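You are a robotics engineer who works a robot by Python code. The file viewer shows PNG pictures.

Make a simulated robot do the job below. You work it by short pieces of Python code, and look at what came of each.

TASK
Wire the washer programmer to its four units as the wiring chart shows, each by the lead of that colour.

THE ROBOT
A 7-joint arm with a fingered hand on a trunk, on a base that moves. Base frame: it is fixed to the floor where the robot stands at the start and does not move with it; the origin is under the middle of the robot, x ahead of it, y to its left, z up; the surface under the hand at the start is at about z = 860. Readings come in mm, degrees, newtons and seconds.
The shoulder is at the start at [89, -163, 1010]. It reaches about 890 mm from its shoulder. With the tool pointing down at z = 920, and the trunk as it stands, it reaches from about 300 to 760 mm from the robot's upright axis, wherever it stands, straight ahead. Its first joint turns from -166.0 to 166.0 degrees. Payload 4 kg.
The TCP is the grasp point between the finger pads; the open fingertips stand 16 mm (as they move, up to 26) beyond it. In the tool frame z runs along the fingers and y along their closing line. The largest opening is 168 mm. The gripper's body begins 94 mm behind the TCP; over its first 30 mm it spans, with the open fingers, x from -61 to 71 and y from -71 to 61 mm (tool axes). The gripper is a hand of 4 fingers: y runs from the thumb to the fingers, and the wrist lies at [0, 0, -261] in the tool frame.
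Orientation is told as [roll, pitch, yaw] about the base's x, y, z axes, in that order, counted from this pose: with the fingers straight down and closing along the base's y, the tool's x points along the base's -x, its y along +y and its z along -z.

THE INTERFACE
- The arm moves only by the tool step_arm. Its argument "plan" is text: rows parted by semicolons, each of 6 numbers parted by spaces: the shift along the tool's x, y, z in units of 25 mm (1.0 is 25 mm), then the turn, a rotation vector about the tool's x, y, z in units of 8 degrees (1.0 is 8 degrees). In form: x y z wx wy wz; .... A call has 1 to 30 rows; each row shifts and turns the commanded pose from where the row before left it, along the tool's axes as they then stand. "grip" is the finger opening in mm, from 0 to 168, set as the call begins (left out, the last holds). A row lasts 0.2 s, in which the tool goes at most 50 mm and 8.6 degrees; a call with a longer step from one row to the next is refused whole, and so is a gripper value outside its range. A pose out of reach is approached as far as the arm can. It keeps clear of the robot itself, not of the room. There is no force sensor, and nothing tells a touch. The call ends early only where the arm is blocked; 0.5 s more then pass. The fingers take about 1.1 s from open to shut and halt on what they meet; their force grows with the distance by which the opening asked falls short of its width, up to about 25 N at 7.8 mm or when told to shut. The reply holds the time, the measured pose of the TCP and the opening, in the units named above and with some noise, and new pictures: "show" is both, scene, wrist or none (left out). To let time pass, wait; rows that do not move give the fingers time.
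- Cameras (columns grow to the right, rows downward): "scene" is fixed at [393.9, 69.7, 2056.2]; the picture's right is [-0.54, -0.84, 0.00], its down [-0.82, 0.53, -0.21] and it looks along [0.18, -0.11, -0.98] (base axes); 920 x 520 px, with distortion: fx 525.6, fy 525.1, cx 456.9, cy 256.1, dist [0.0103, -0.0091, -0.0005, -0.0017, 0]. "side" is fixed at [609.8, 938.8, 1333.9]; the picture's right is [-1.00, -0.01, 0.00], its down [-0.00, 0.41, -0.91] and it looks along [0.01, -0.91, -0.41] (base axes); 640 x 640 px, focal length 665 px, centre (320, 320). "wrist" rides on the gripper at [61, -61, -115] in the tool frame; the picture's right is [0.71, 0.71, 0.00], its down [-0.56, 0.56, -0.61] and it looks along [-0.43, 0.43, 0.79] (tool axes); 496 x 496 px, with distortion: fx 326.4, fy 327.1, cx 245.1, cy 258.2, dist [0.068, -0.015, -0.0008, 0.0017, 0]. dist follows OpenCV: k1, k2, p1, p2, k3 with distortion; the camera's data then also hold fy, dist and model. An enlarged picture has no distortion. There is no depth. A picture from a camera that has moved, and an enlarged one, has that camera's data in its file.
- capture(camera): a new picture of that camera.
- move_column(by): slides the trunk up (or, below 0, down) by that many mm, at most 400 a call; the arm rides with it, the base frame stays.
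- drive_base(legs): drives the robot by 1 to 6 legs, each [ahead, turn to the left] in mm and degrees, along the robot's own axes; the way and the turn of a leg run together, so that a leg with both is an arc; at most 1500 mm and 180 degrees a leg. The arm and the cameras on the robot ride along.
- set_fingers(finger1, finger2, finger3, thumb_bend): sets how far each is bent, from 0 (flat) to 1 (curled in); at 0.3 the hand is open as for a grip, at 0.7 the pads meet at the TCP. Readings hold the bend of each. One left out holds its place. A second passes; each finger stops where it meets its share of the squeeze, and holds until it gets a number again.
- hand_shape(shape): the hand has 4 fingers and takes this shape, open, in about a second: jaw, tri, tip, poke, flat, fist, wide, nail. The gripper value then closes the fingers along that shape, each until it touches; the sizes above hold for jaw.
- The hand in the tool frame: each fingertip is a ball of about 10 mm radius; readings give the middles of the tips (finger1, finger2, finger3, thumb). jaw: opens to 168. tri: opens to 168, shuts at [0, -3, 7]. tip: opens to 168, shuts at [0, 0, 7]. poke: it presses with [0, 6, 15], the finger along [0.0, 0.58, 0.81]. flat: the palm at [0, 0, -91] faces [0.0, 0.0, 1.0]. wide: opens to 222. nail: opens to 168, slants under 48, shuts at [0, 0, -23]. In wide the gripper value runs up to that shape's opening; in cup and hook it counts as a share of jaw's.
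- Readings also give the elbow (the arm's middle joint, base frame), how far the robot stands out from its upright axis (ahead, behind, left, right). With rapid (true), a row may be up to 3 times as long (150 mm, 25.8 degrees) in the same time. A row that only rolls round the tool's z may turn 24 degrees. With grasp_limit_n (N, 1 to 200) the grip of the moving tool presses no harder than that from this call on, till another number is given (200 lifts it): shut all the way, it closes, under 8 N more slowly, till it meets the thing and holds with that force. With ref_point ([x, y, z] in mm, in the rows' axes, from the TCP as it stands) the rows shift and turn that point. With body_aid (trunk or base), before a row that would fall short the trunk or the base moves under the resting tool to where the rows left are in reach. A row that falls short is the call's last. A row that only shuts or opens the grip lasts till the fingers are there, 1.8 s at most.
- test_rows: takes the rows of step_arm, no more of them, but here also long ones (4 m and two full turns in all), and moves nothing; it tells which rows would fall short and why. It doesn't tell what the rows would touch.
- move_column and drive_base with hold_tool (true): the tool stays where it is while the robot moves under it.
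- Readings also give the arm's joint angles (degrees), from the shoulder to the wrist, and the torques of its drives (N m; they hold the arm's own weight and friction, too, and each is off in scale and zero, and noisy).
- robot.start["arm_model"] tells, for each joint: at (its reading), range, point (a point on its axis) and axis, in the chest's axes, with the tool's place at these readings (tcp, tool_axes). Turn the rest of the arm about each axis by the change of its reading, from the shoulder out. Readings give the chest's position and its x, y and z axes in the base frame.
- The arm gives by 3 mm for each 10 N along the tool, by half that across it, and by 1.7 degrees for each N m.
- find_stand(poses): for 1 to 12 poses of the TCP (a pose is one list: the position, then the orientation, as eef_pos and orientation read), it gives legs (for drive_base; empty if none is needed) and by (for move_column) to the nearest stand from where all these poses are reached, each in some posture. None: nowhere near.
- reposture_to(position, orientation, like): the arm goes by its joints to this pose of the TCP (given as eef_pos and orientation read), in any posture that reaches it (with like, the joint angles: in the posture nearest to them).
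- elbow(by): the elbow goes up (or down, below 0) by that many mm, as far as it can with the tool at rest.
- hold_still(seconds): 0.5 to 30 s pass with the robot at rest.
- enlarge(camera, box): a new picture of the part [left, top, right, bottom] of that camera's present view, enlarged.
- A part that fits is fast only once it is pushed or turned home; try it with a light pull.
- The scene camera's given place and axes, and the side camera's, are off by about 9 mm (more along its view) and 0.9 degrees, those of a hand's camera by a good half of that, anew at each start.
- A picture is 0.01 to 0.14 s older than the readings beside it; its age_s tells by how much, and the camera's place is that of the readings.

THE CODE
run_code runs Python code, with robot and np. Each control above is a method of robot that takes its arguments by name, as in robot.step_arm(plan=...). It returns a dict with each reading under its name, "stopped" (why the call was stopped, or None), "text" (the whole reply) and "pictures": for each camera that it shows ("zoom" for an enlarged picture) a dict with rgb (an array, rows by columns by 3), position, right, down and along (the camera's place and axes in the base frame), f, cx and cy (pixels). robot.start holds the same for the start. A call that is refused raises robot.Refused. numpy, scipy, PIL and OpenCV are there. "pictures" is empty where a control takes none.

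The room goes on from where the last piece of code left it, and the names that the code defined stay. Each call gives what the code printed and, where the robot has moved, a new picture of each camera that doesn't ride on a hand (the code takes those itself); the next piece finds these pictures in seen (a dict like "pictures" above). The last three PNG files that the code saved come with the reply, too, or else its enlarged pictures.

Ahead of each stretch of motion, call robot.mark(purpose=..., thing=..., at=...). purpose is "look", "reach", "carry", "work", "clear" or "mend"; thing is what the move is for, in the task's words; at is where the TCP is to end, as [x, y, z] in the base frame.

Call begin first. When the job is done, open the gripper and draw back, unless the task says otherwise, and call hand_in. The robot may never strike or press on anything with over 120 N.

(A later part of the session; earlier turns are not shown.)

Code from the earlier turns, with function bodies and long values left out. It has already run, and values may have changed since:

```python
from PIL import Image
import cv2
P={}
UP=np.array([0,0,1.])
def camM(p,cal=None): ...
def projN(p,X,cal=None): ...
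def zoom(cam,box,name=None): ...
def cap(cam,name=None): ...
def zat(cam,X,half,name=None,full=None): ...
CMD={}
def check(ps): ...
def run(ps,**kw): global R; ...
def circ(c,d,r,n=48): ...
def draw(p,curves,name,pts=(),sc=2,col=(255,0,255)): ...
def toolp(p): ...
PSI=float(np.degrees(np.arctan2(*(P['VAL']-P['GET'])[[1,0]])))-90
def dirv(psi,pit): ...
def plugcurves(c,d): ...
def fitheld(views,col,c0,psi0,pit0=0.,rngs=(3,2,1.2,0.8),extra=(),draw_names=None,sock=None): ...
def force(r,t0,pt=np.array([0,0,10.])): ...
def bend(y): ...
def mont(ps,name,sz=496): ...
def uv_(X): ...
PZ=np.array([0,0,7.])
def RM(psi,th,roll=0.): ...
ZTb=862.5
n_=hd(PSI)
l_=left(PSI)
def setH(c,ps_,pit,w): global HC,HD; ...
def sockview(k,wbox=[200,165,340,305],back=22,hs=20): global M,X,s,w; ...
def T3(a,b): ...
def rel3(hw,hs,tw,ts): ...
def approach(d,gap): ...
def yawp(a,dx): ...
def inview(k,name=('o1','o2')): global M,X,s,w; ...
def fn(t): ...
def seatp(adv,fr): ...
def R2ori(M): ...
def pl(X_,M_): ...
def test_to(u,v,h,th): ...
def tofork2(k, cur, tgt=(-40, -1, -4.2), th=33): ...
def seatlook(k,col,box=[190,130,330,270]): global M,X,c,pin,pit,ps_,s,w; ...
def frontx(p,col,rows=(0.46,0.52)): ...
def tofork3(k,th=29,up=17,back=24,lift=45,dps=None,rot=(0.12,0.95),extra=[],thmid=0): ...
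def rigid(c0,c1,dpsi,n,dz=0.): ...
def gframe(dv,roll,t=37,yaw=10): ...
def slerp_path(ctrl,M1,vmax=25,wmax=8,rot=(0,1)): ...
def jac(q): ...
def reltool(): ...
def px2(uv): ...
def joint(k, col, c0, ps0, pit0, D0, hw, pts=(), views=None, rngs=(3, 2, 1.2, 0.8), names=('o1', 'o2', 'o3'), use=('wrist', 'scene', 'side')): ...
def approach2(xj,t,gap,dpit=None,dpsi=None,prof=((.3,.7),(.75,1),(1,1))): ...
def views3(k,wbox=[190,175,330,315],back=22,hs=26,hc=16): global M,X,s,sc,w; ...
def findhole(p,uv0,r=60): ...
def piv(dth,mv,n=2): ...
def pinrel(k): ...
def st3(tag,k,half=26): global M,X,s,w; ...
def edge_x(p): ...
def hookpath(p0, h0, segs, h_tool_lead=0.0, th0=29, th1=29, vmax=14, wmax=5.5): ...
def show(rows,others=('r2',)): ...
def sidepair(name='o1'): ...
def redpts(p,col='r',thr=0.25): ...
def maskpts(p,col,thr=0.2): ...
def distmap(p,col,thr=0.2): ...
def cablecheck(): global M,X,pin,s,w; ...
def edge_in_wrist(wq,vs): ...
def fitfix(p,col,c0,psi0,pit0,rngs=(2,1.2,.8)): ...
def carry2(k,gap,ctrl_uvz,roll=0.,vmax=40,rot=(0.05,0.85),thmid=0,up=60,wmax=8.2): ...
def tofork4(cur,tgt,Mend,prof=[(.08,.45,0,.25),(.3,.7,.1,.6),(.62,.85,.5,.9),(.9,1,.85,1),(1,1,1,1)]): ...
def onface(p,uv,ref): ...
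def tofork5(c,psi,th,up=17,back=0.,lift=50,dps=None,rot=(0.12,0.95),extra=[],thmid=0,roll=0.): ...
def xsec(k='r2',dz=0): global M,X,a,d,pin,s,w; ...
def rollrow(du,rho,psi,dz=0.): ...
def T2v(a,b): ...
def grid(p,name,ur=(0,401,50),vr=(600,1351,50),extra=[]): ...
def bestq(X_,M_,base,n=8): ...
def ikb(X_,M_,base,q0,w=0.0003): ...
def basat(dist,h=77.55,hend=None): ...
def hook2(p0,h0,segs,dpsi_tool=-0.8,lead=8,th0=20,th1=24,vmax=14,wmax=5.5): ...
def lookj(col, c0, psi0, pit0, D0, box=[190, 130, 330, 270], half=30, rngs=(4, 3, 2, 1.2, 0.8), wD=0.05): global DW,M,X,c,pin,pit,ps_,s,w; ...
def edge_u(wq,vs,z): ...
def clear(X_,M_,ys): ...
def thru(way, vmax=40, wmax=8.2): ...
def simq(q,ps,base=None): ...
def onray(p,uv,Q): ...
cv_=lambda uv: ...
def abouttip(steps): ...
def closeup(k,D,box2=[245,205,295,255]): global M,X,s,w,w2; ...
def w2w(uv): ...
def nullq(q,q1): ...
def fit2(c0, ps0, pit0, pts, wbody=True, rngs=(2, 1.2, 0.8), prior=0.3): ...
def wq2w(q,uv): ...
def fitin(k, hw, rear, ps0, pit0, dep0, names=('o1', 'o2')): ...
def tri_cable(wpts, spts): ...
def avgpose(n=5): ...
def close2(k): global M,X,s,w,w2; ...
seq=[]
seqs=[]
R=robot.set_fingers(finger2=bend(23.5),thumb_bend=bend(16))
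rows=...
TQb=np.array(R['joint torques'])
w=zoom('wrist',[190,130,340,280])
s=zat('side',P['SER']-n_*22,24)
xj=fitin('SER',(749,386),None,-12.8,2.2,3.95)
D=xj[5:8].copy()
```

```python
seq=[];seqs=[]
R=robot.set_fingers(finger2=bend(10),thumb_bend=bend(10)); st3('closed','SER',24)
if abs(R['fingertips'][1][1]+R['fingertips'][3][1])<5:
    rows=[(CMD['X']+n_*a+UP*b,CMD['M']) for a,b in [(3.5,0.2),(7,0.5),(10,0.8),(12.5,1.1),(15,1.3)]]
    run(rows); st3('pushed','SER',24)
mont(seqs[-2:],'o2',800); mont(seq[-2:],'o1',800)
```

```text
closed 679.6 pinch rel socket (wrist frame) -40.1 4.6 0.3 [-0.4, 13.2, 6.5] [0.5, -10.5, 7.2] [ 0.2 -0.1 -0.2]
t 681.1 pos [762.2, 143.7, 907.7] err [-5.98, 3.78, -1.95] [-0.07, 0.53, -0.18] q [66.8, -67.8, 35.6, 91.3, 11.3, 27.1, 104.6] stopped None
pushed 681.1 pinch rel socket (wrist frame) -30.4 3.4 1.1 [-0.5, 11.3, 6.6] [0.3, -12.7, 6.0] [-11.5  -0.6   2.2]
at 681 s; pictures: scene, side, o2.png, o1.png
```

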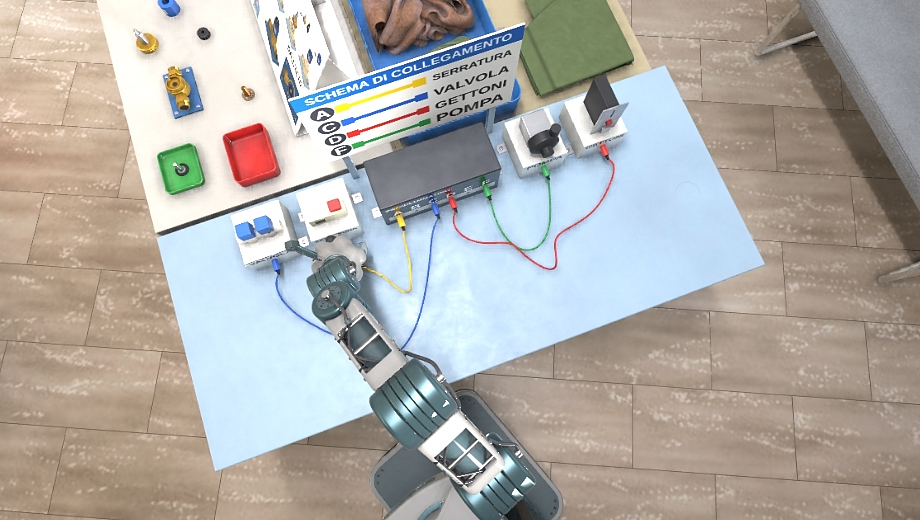

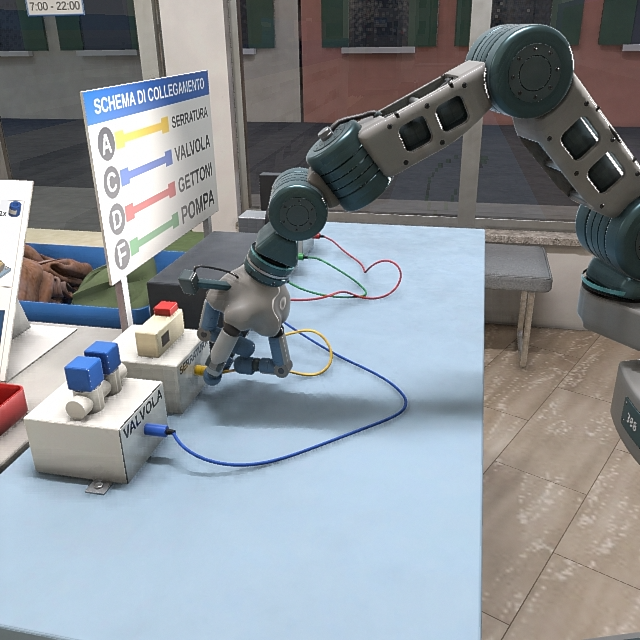

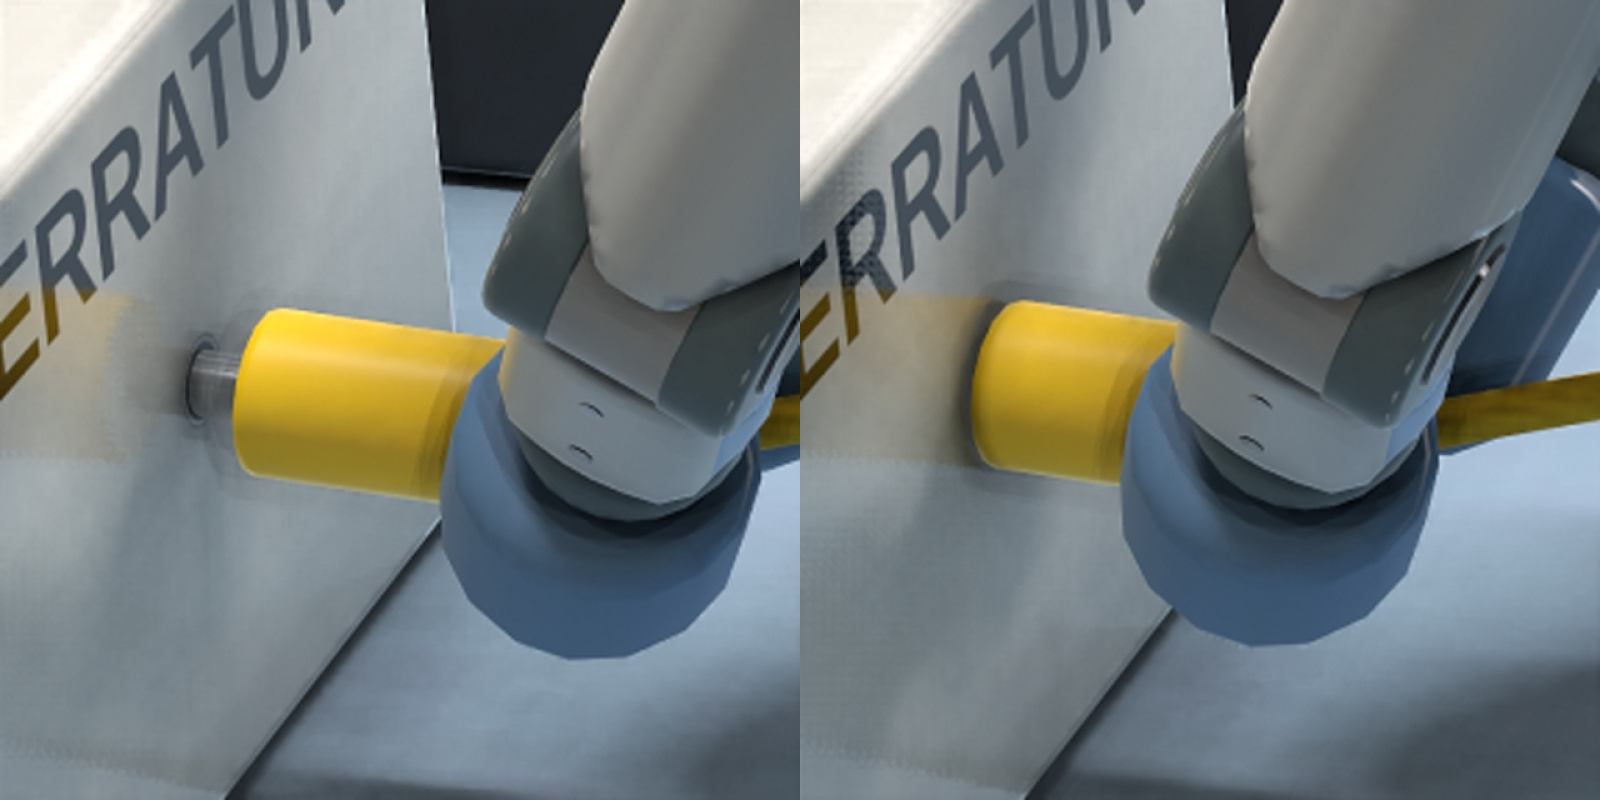

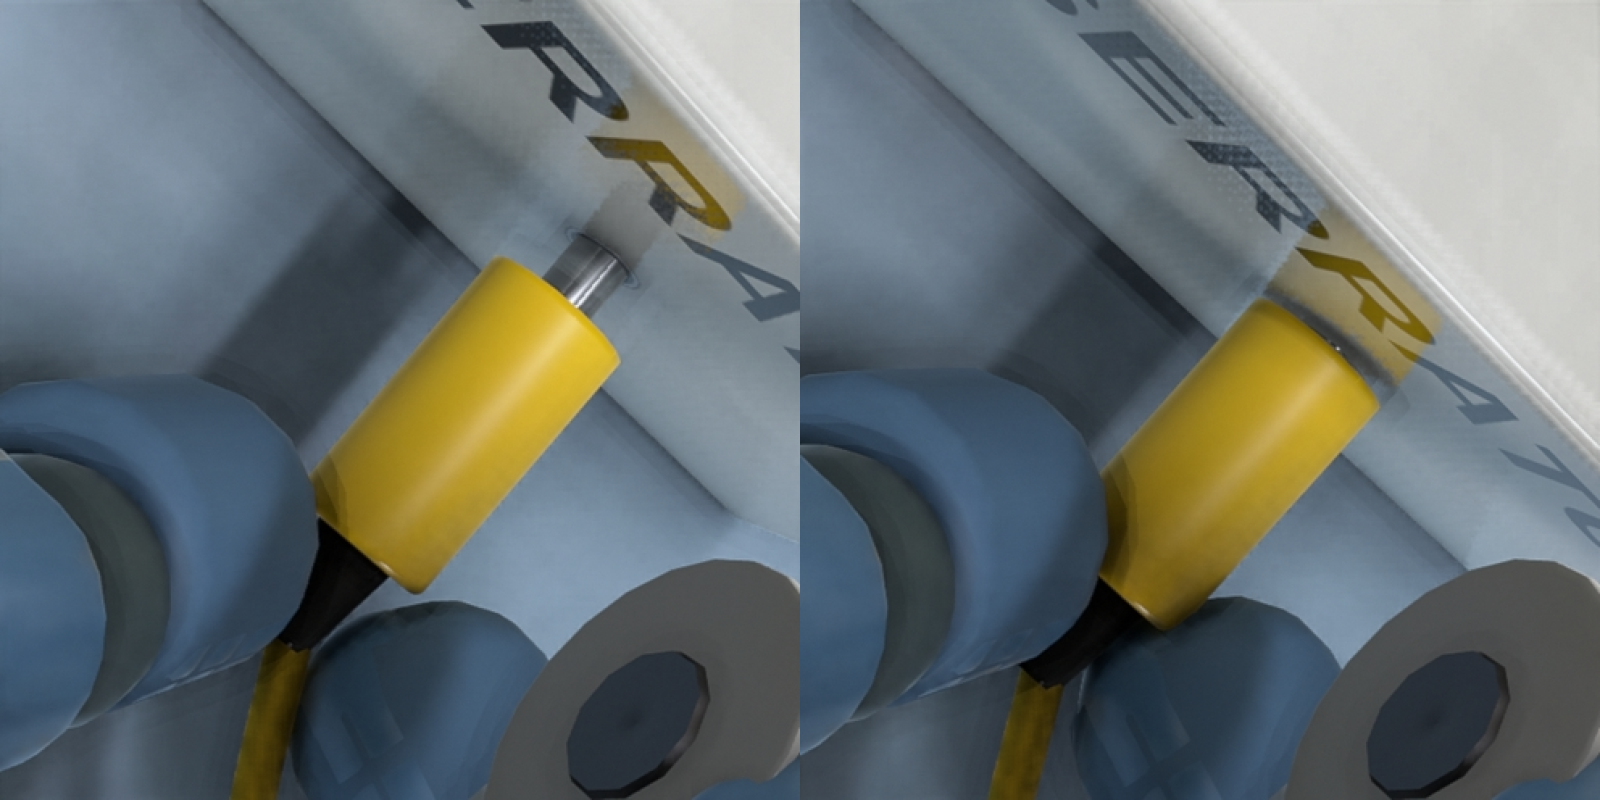

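```python
rows=[(CMD['X']+n_*a+UP*b+l_*c_,CMD['M']) for a,b,c_ in [(1.6,1.1,-.4),(3.2,2.2,-.8)]]
run(rows); st3('pushed2','SER',24)
mont(seqs[-2:],'o2',800); mont(seq[-2:],'o1',800)
```

```text
t 681.8 pos [763.5, 144.1, 908.7] err [-7.63, 5.65, -3.15] [-0.0, 0.82, -0.08] q [66.5, -67.3, 35.6, 90.8, 11.2, 27.8, 104.2] stopped None
pushed2 681.8 pinch rel socket (wrist frame) -29.7 3.3 2.6 [-0.5, 11.3, 6.6] [0.3, -12.7, 6.0] [-17.5  -0.9   3.5]
at 682 s; pictures: scene, side, o2.png, o1.png
```

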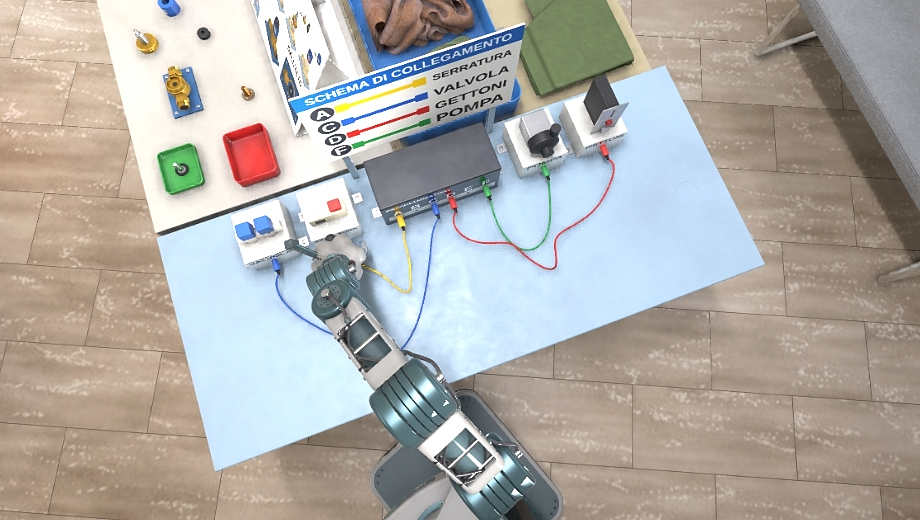

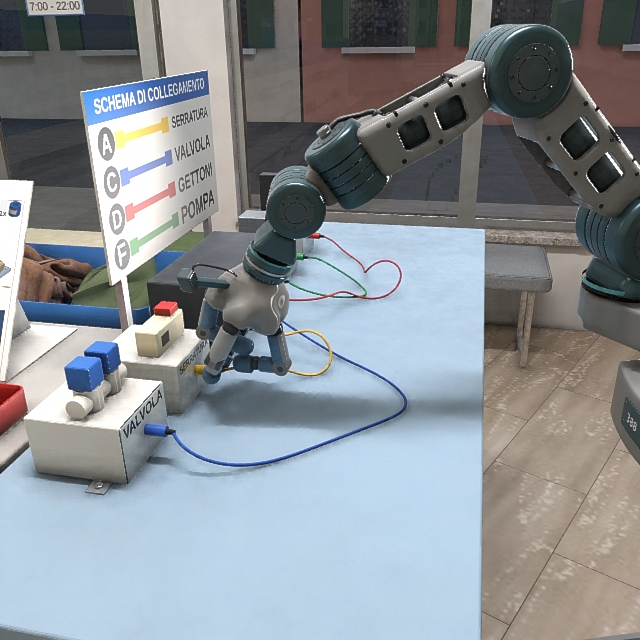

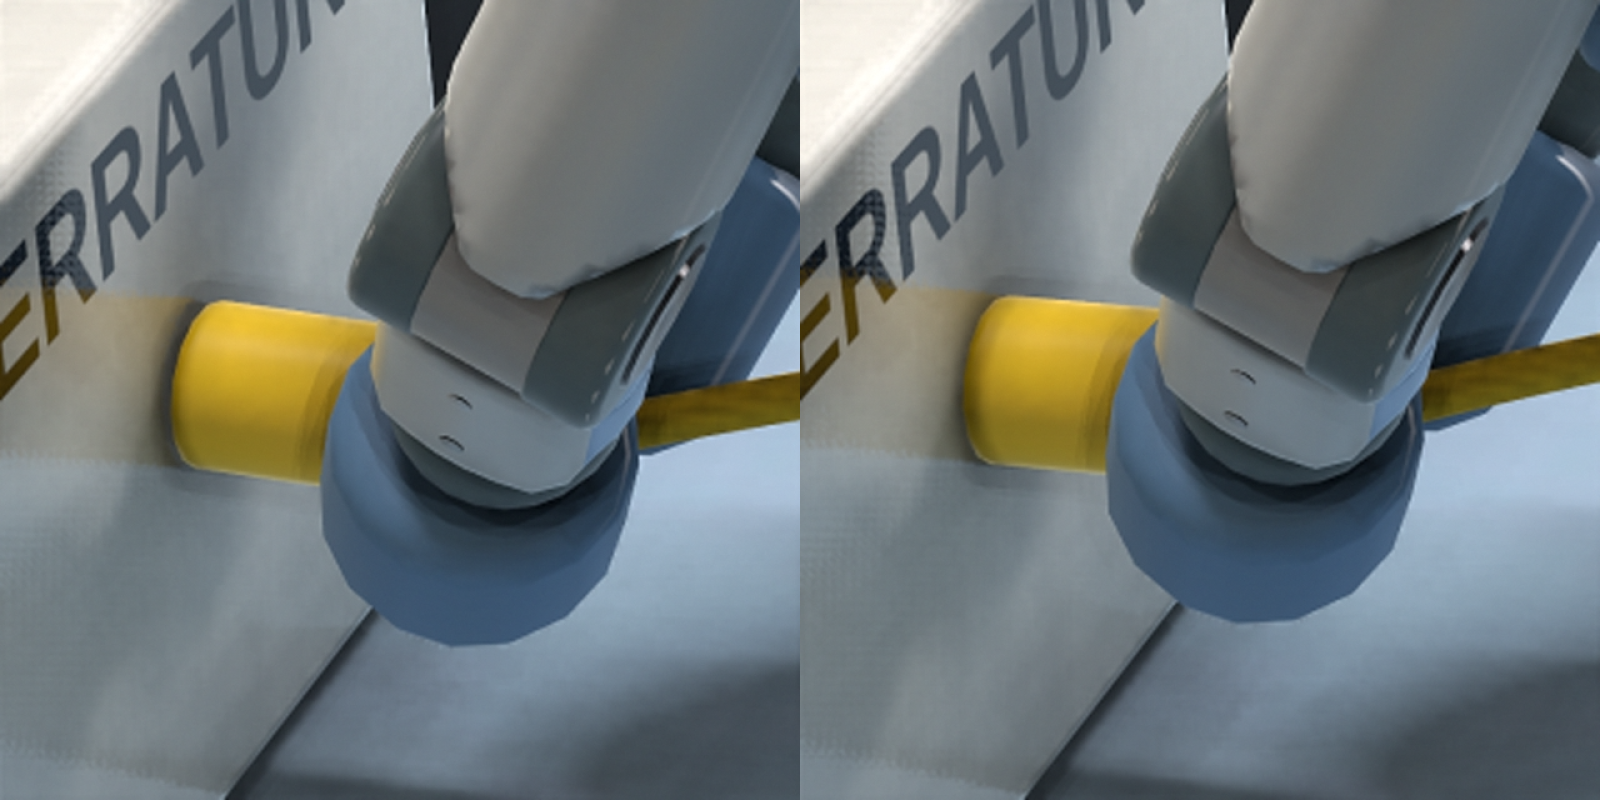

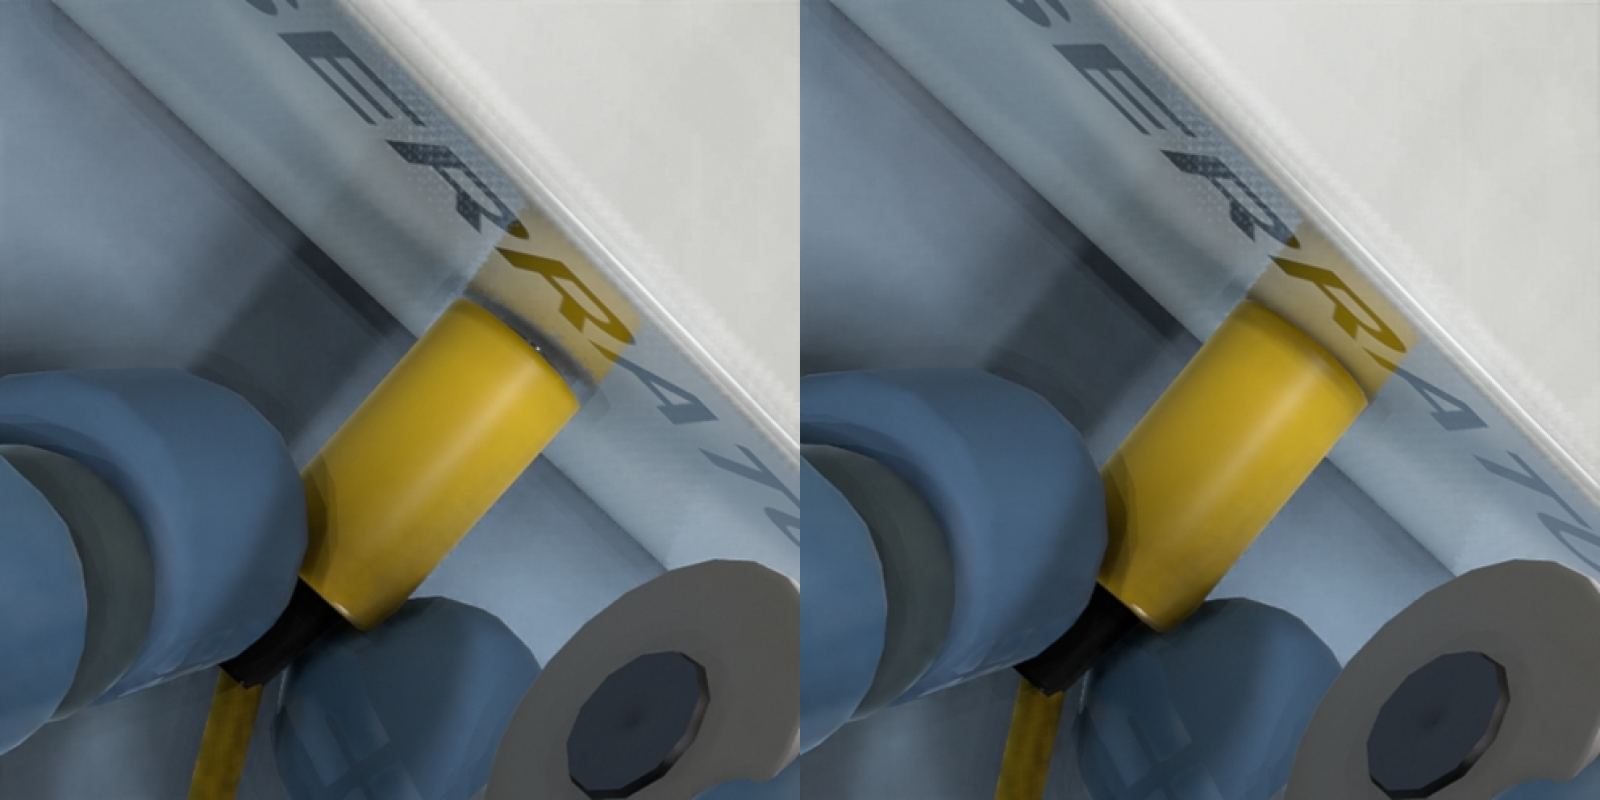

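```python
robot.mark(purpose='clear',thing='yellow plug in SERRATURA',at=(CMD['X']-n_*5).round().tolist())
X0=CMD['X'].copy(); M0=CMD['M']
run([(X0-n_*2.5-UP*.5+l_*.2,M0),(X0-n_*4.8-UP*1.0+l_*.4,M0)]); print(force(R,TQb))
R=robot.set_fingers(finger2=bend(22),thumb_bend=bend(23)); st3('open','SER',24)
mont(seqs[-2:],'o2',800); mont(seq[-2:],'o1',800); w=cap('wrist'); Image.fromarray(cv2.resize(w['rgb'],(992,992),interpolation=cv2.INTER_CUBIC)).save('o3.png')
```

```text
t 682.6 pos [761.6, 143.1, 909.7] err [-4.93, 3.22, -1.15] [-0.0, 0.41, -0.13] q [66.7, -67.7, 35.3, 91.5, 11.3, 27.0, 104.5] stopped None
[-8.9 -0.1  2. ]
open 683.7 pinch rel socket (wrist frame) -27.8 3.7 2.7 [0.0, 21.6, 7.0] [0.5, -24.2, 6.1] [ 1.1  0.2 -1.5]
at 684 s; pictures: scene, side, o2.png, o1.png, o3.png
```

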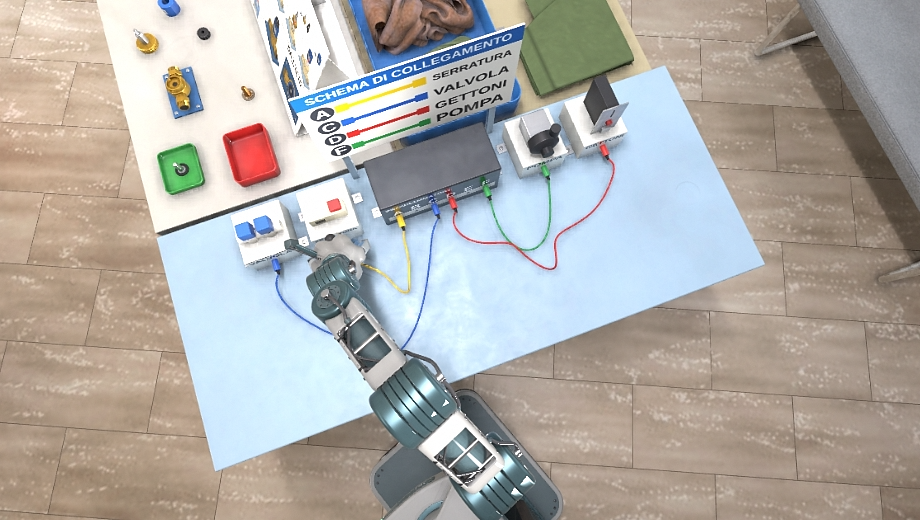

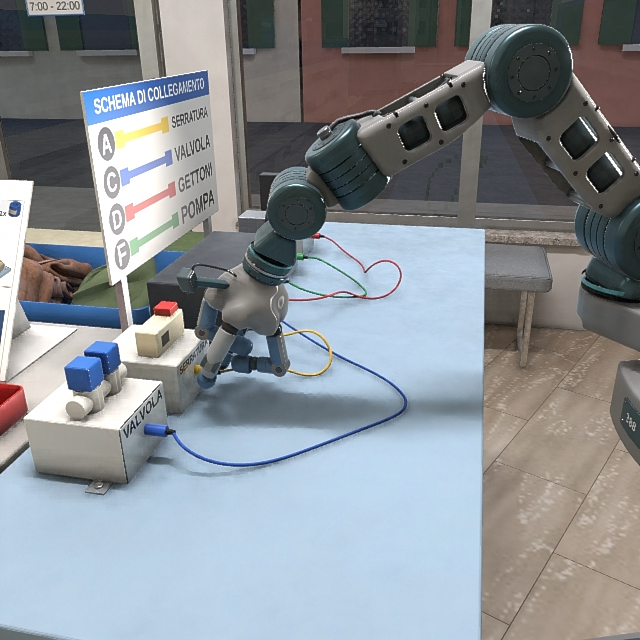

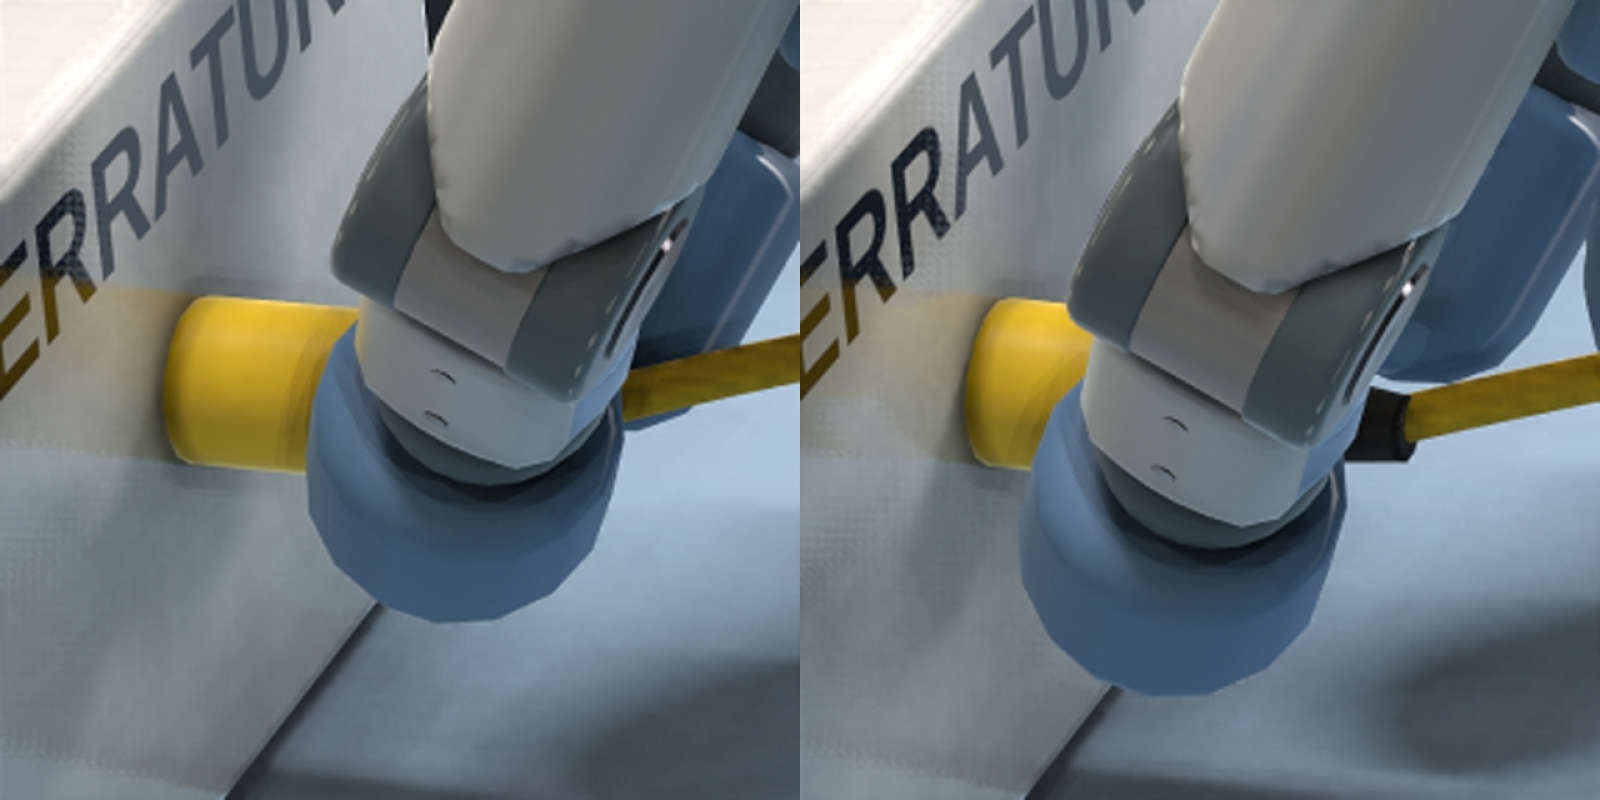

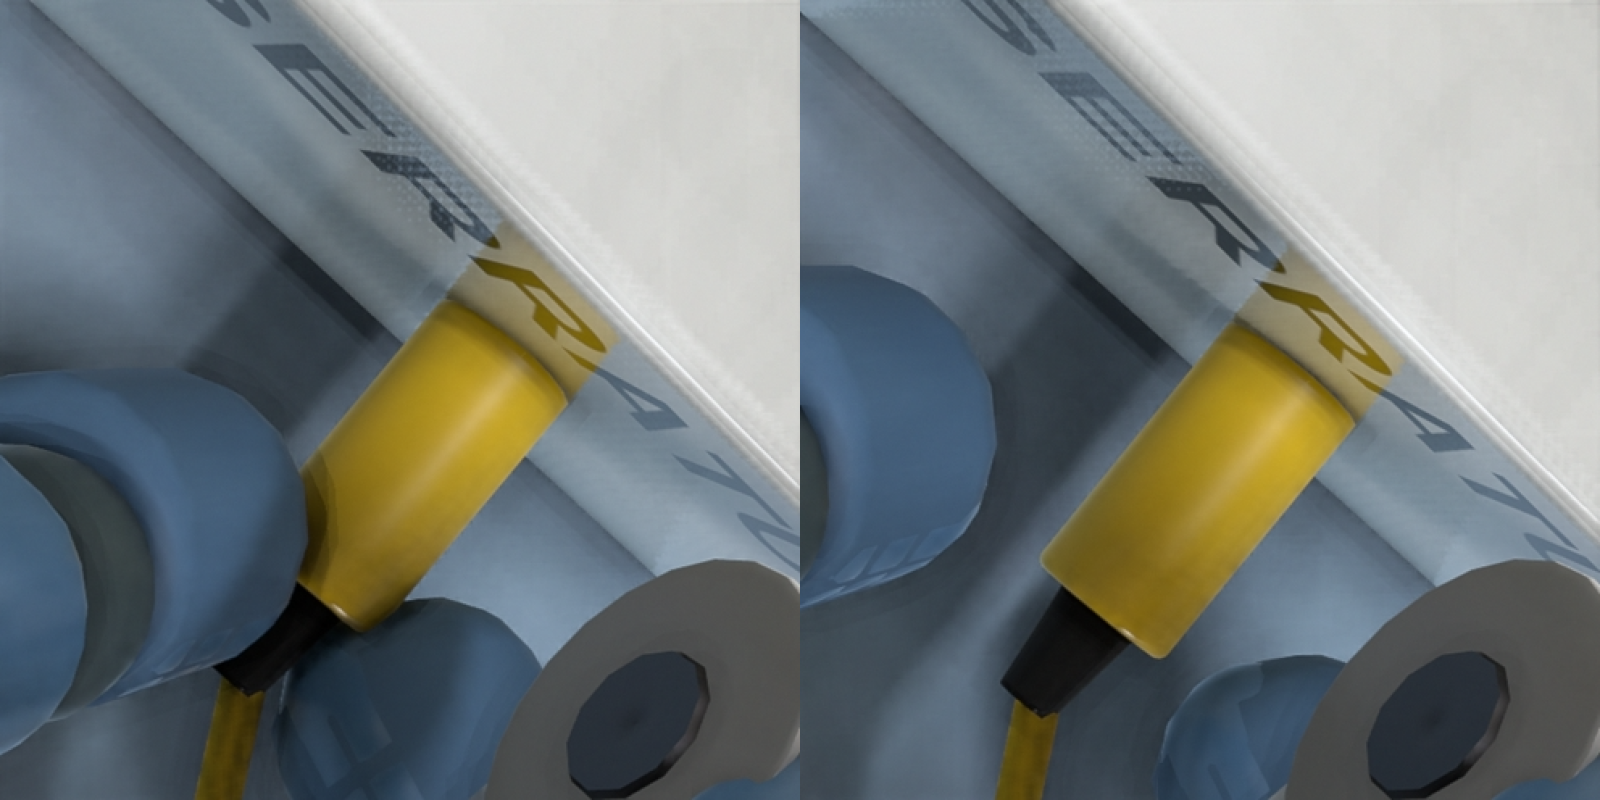

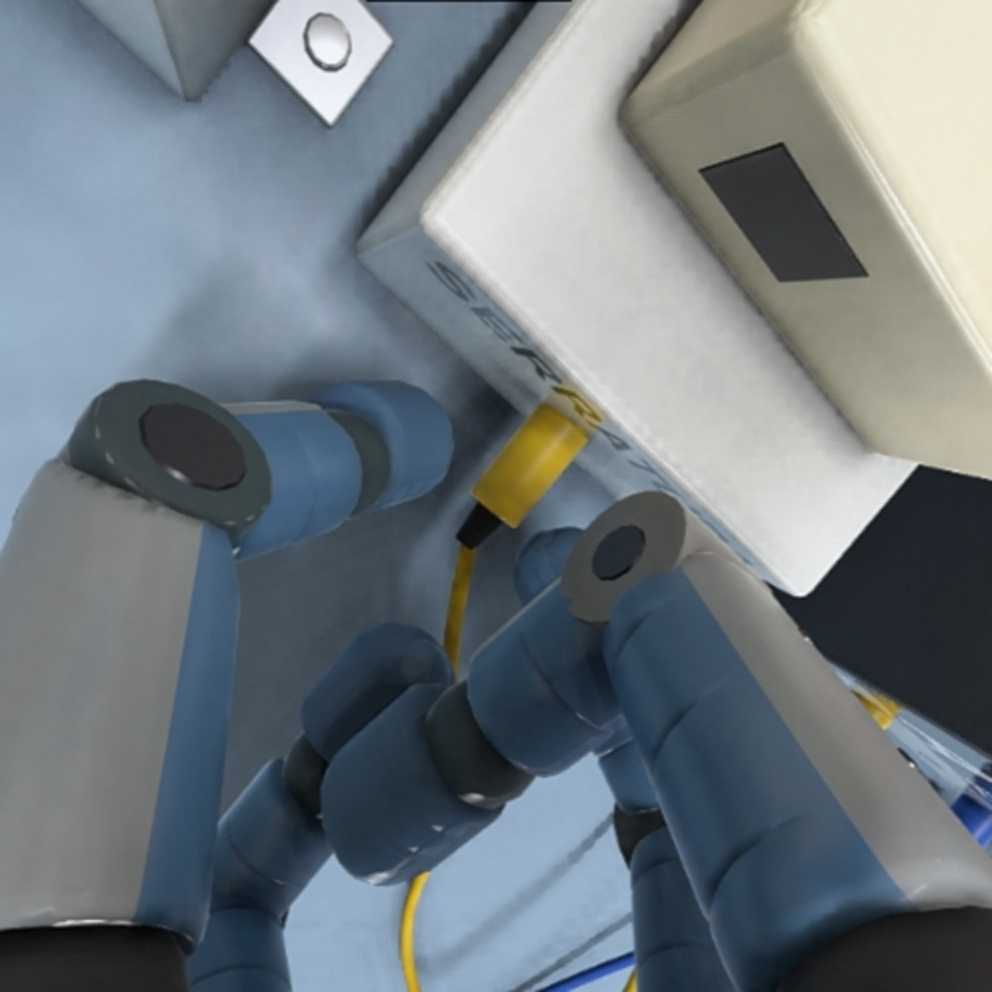

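```python
OFF=CMD['X']-toolp(w)[0]; pc=CMD['X']+CMD['M']@PZ-OFF; pu,pv=uv_(pc); print(pu,pv,pc[2]-ZTb)
ps=thru([(pu-5,pv,66,-12.4,27,0),(pu-22,pv+2,105,-12.4,24,0),(270,pv+6,180,-12.4,17,0),(170,pv+10,220,-12.4,10,0)],vmax=38)
print(len(ps),check(ps).split('\n')[0],simq(R['joint angles'],ps)[-1].round())
robot.mark(purpose='clear',thing='hand away from the wired programmer',at=ps[-1][0].round().tolist())
run(ps)
ks=['A','C','D','F','SER','VAL','GET','POM']; print([k for k in ks if k not in P])
sv_=[zat('side',P[k]-n_*14,16) for k in ks]
ims=[cv2.resize(np.ascontiguousarray(p['rgb']).astype('uint8'),(500,500),interpolation=cv2.INTER_AREA) for p in sv_]
Image.fromarray(np.vstack([np.hstack(ims[:4]),np.hstack(ims[4:])])).save('o1.png')
sc_=[zat('scene',P[k]-n_*10,11) for k in ks]
def sq_(p):
    im=np.ascontiguousarray(p['rgb']).astype('uint8'); H,W=im.shape[:2]; return cv2.resize(im[:,(W-H)//2:(W+H)//2],(500,500),interpolation=cv2.INTER_AREA)
ims=[sq_(p) for p in sc_]; Image.fromarray(np.vstack([np.hstack(ims[:4]),np.hstack(ims[4:])])).save('o2.png')
zoom('scene',[215,15,655,265],'o3')
```

```text
358.9194399752788 902.2627540851641 42.29044425914003
9 every row is in reach [ 67. -77.   2.  97.  17.  72. 105.   0.]
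t 686.0 pos [585.0, 192.8, 1087.3] err [-1.23, 2.88, -1.97] [0.03, -0.31, 0.22] q [62.8, -73.0, 0.0, 98.4, 17.1, 71.9, 104.3] stopped None
[]
at 686 s; pictures: scene, side, o1.png, o2.png, o3.png
```

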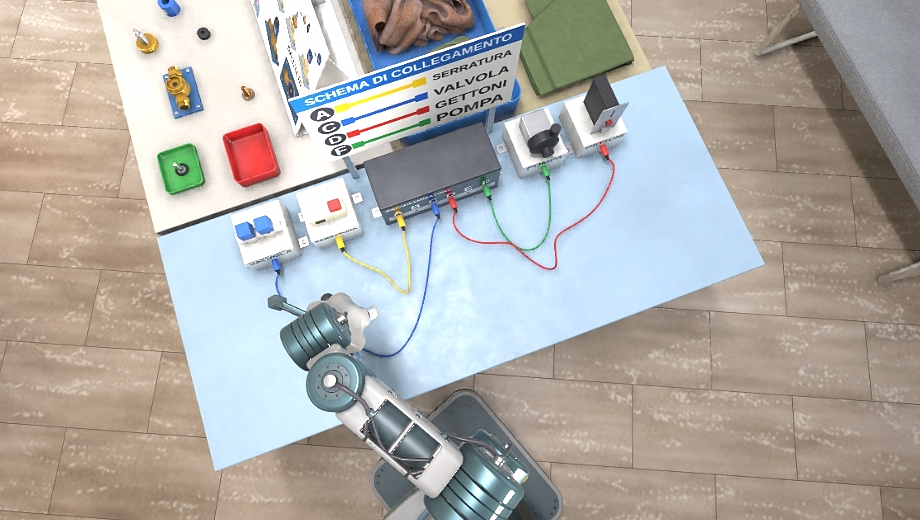

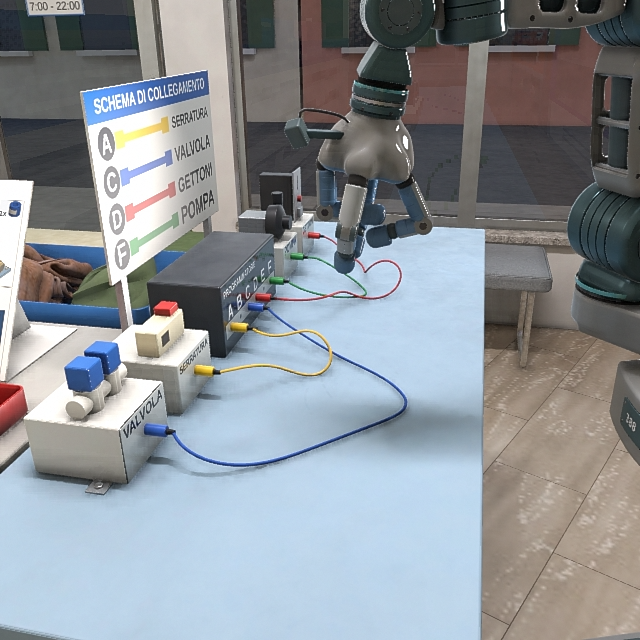

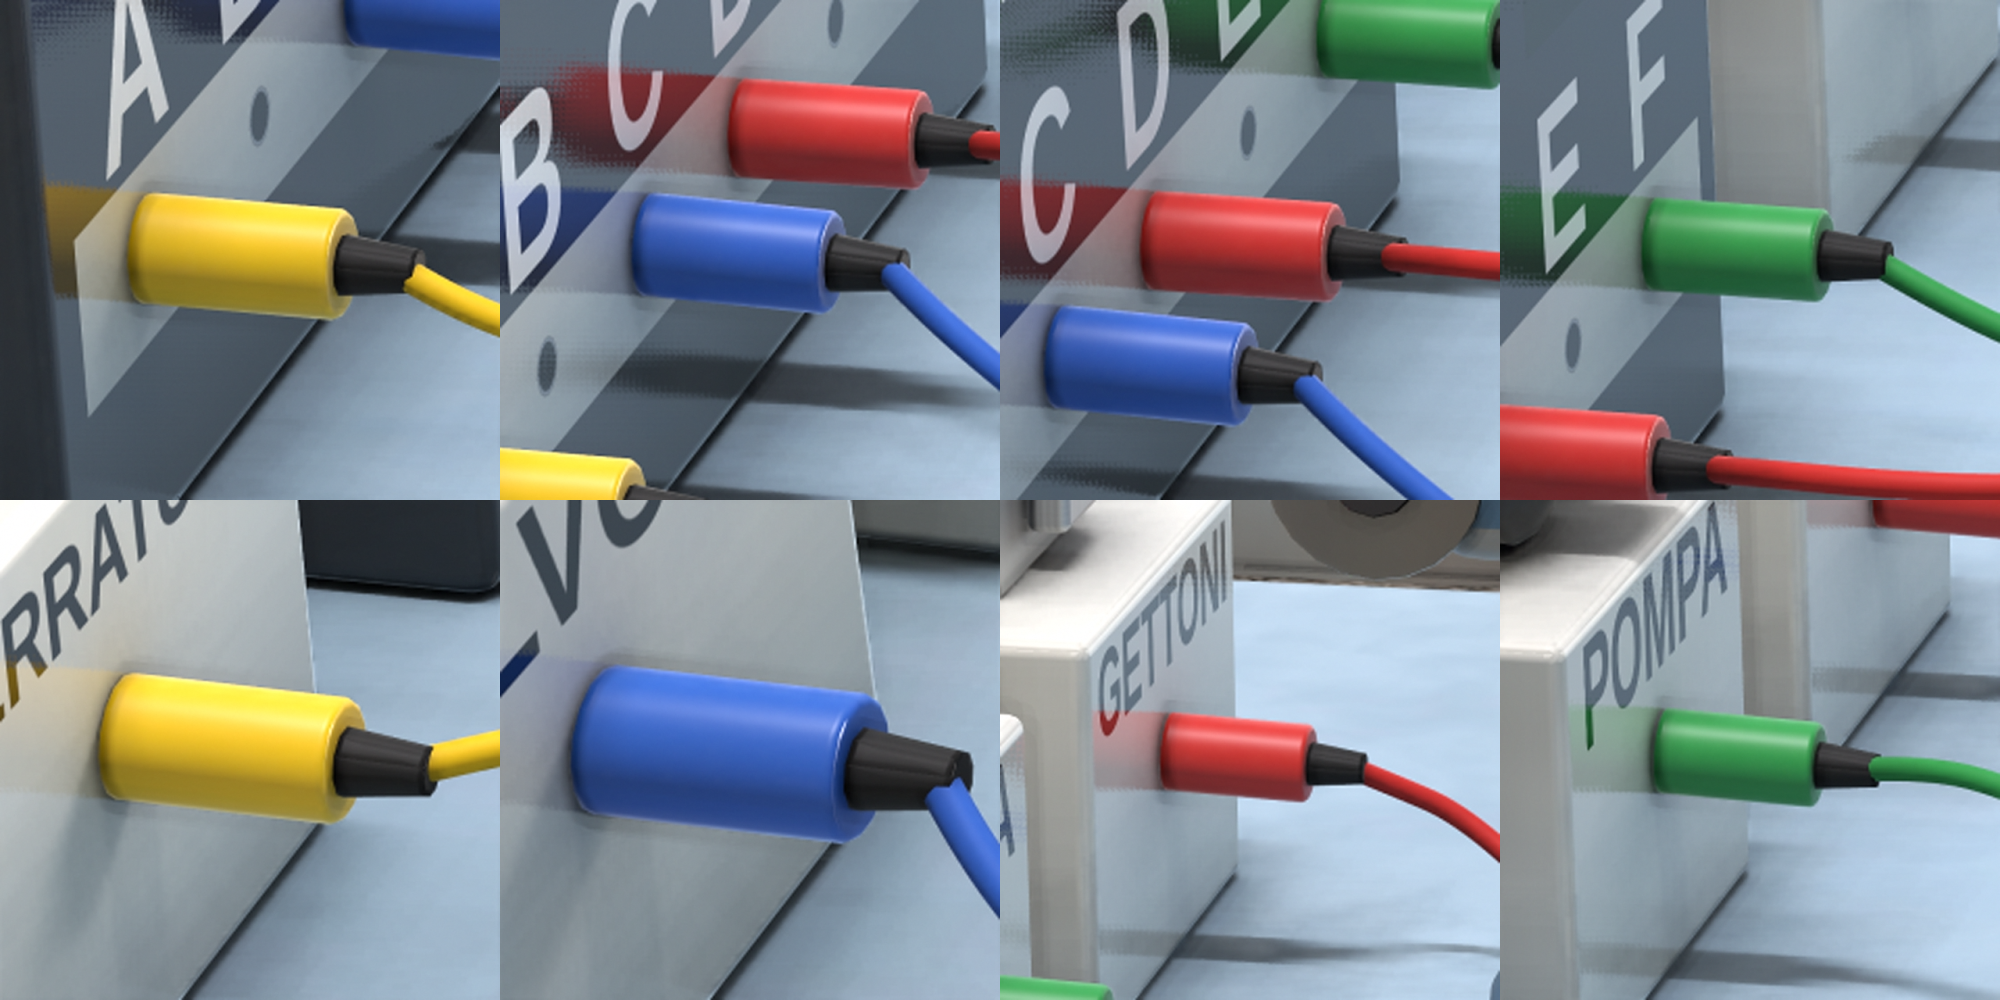

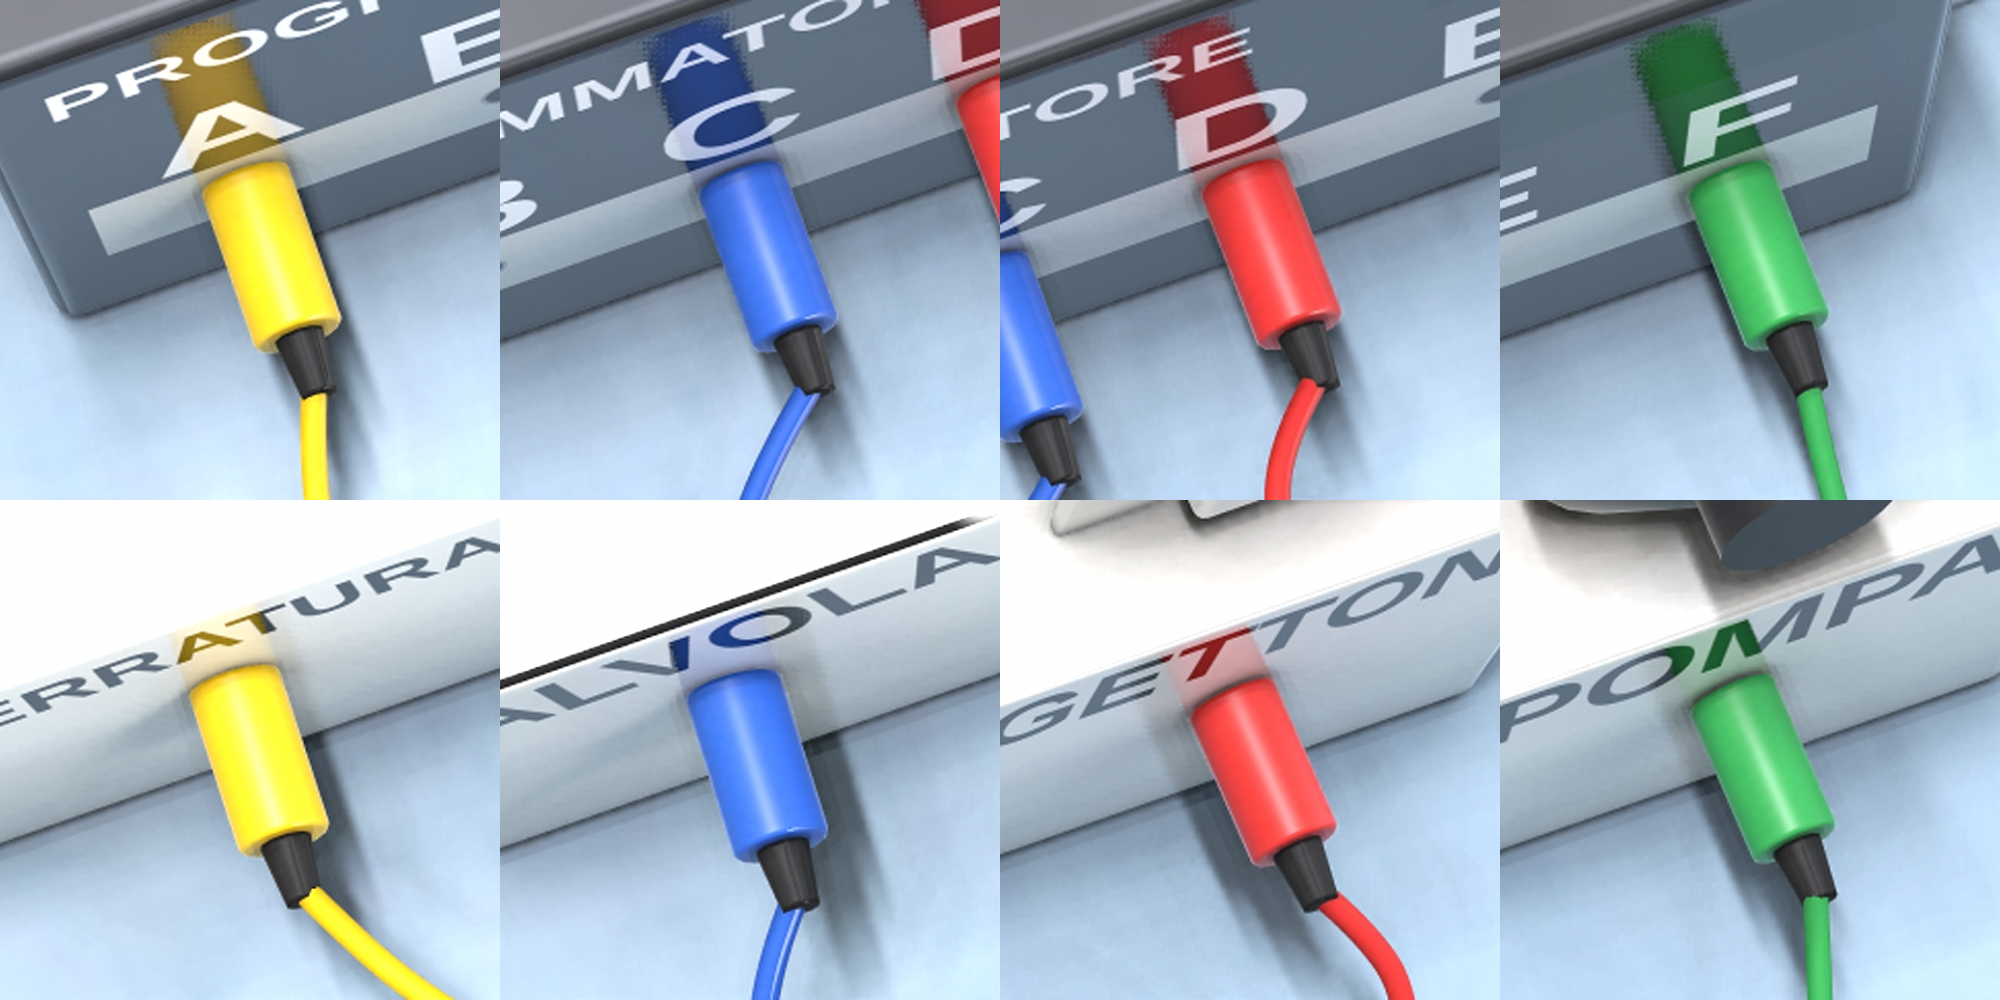

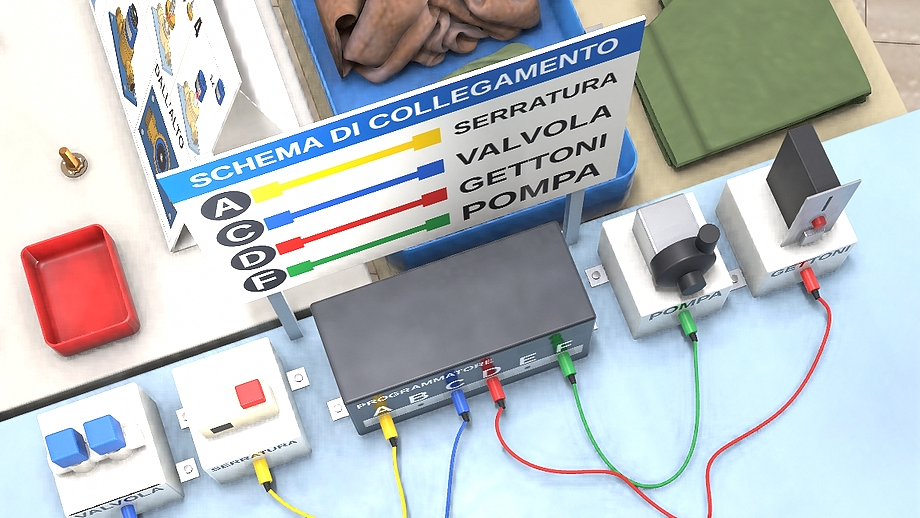

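```python
cols=dict(A='y',C='b',D='r',F='g',SER='y',VAL='b',GET='r',POM='g')
import io,contextlib
for k,sv1,sc1 in zip(ks,sv_,sc_):
    with contextlib.redirect_stdout(io.StringIO()):
        cc,p_,t_=fitheld([sv1,sc1],cols[k],P[k]-n_*12.8,PSI,0.,rngs=(2,1.2,.8))
    d=cc+dirv(p_,t_)*12.8-P[k]; print(k,'front face rel hole: along %.2f left %.2f up %.2f'%(d@n_,d@l_,d[2]),'yaw %.1f pitch %.1f'%(p_-PSI,t_))
# close views of the joints between plug and face
zs=[zat('side',P[k]-n_*1,8) for k in ks]
def cen(p,k):
    im=np.ascontiguousarray(p['rgb']).astype('uint8'); u,v=projN(p,P[k])[0]; r=int(p['f']/np.linalg.norm(P[k]-camM(p)[1])*11)
    return cv2.resize(im[int(v)-r:int(v)+r,int(u)-r:int(u)+r],(450,450),interpolation=cv2.INTER_CUBIC)
ims=[cen(p,k) for p,k in zip(zs,ks)]; Image.fromarray(np.vstack([np.hstack(ims[:4]),np.hstack(ims[4:])])).save('o1.png')
a0=robot.start['pictures']['scene']['rgb']; a1=cap('scene')['rgb']
Image.fromarray(np.vstack([a0,a1]).astype('uint8')).save('o2.png')
b0=robot.start['pictures'].get('side'); b1=cap('side')['rgb']
if b0 is not None: Image.fromarray(np.hstack([b0['rgb'],b1]).astype('uint8')).save('o3.png')
```

```text
A front face rel hole: along 1.50 left -2.70 up -1.37 yaw -0.3 pitch -0.1
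C front face rel hole: along 0.93 left -1.77 up -0.98 yaw -0.2 pitch 1.4
D front face rel hole: along 1.08 left -1.71 up -0.69 yaw 0.0 pitch -0.3
F front face rel hole: along 1.08 left -0.71 up -0.70 yaw -0.1 pitch 0.1
SER front face rel hole: along 0.40 left -0.13 up -0.21 yaw -0.1 pitch 1.0
VAL front face rel hole: along 0.50 left -0.18 up -0.15 yaw 0.7 pitch 0.3
GET front face rel hole: along 0.23 left -0.25 up -0.35 yaw 0.3 pitch 2.6
POM front face rel hole: along -0.03 left -1.05 up -0.62 yaw 0.9 pitch 2.5
at 686 s; pictures: o1.png, o2.png, o3.png
```

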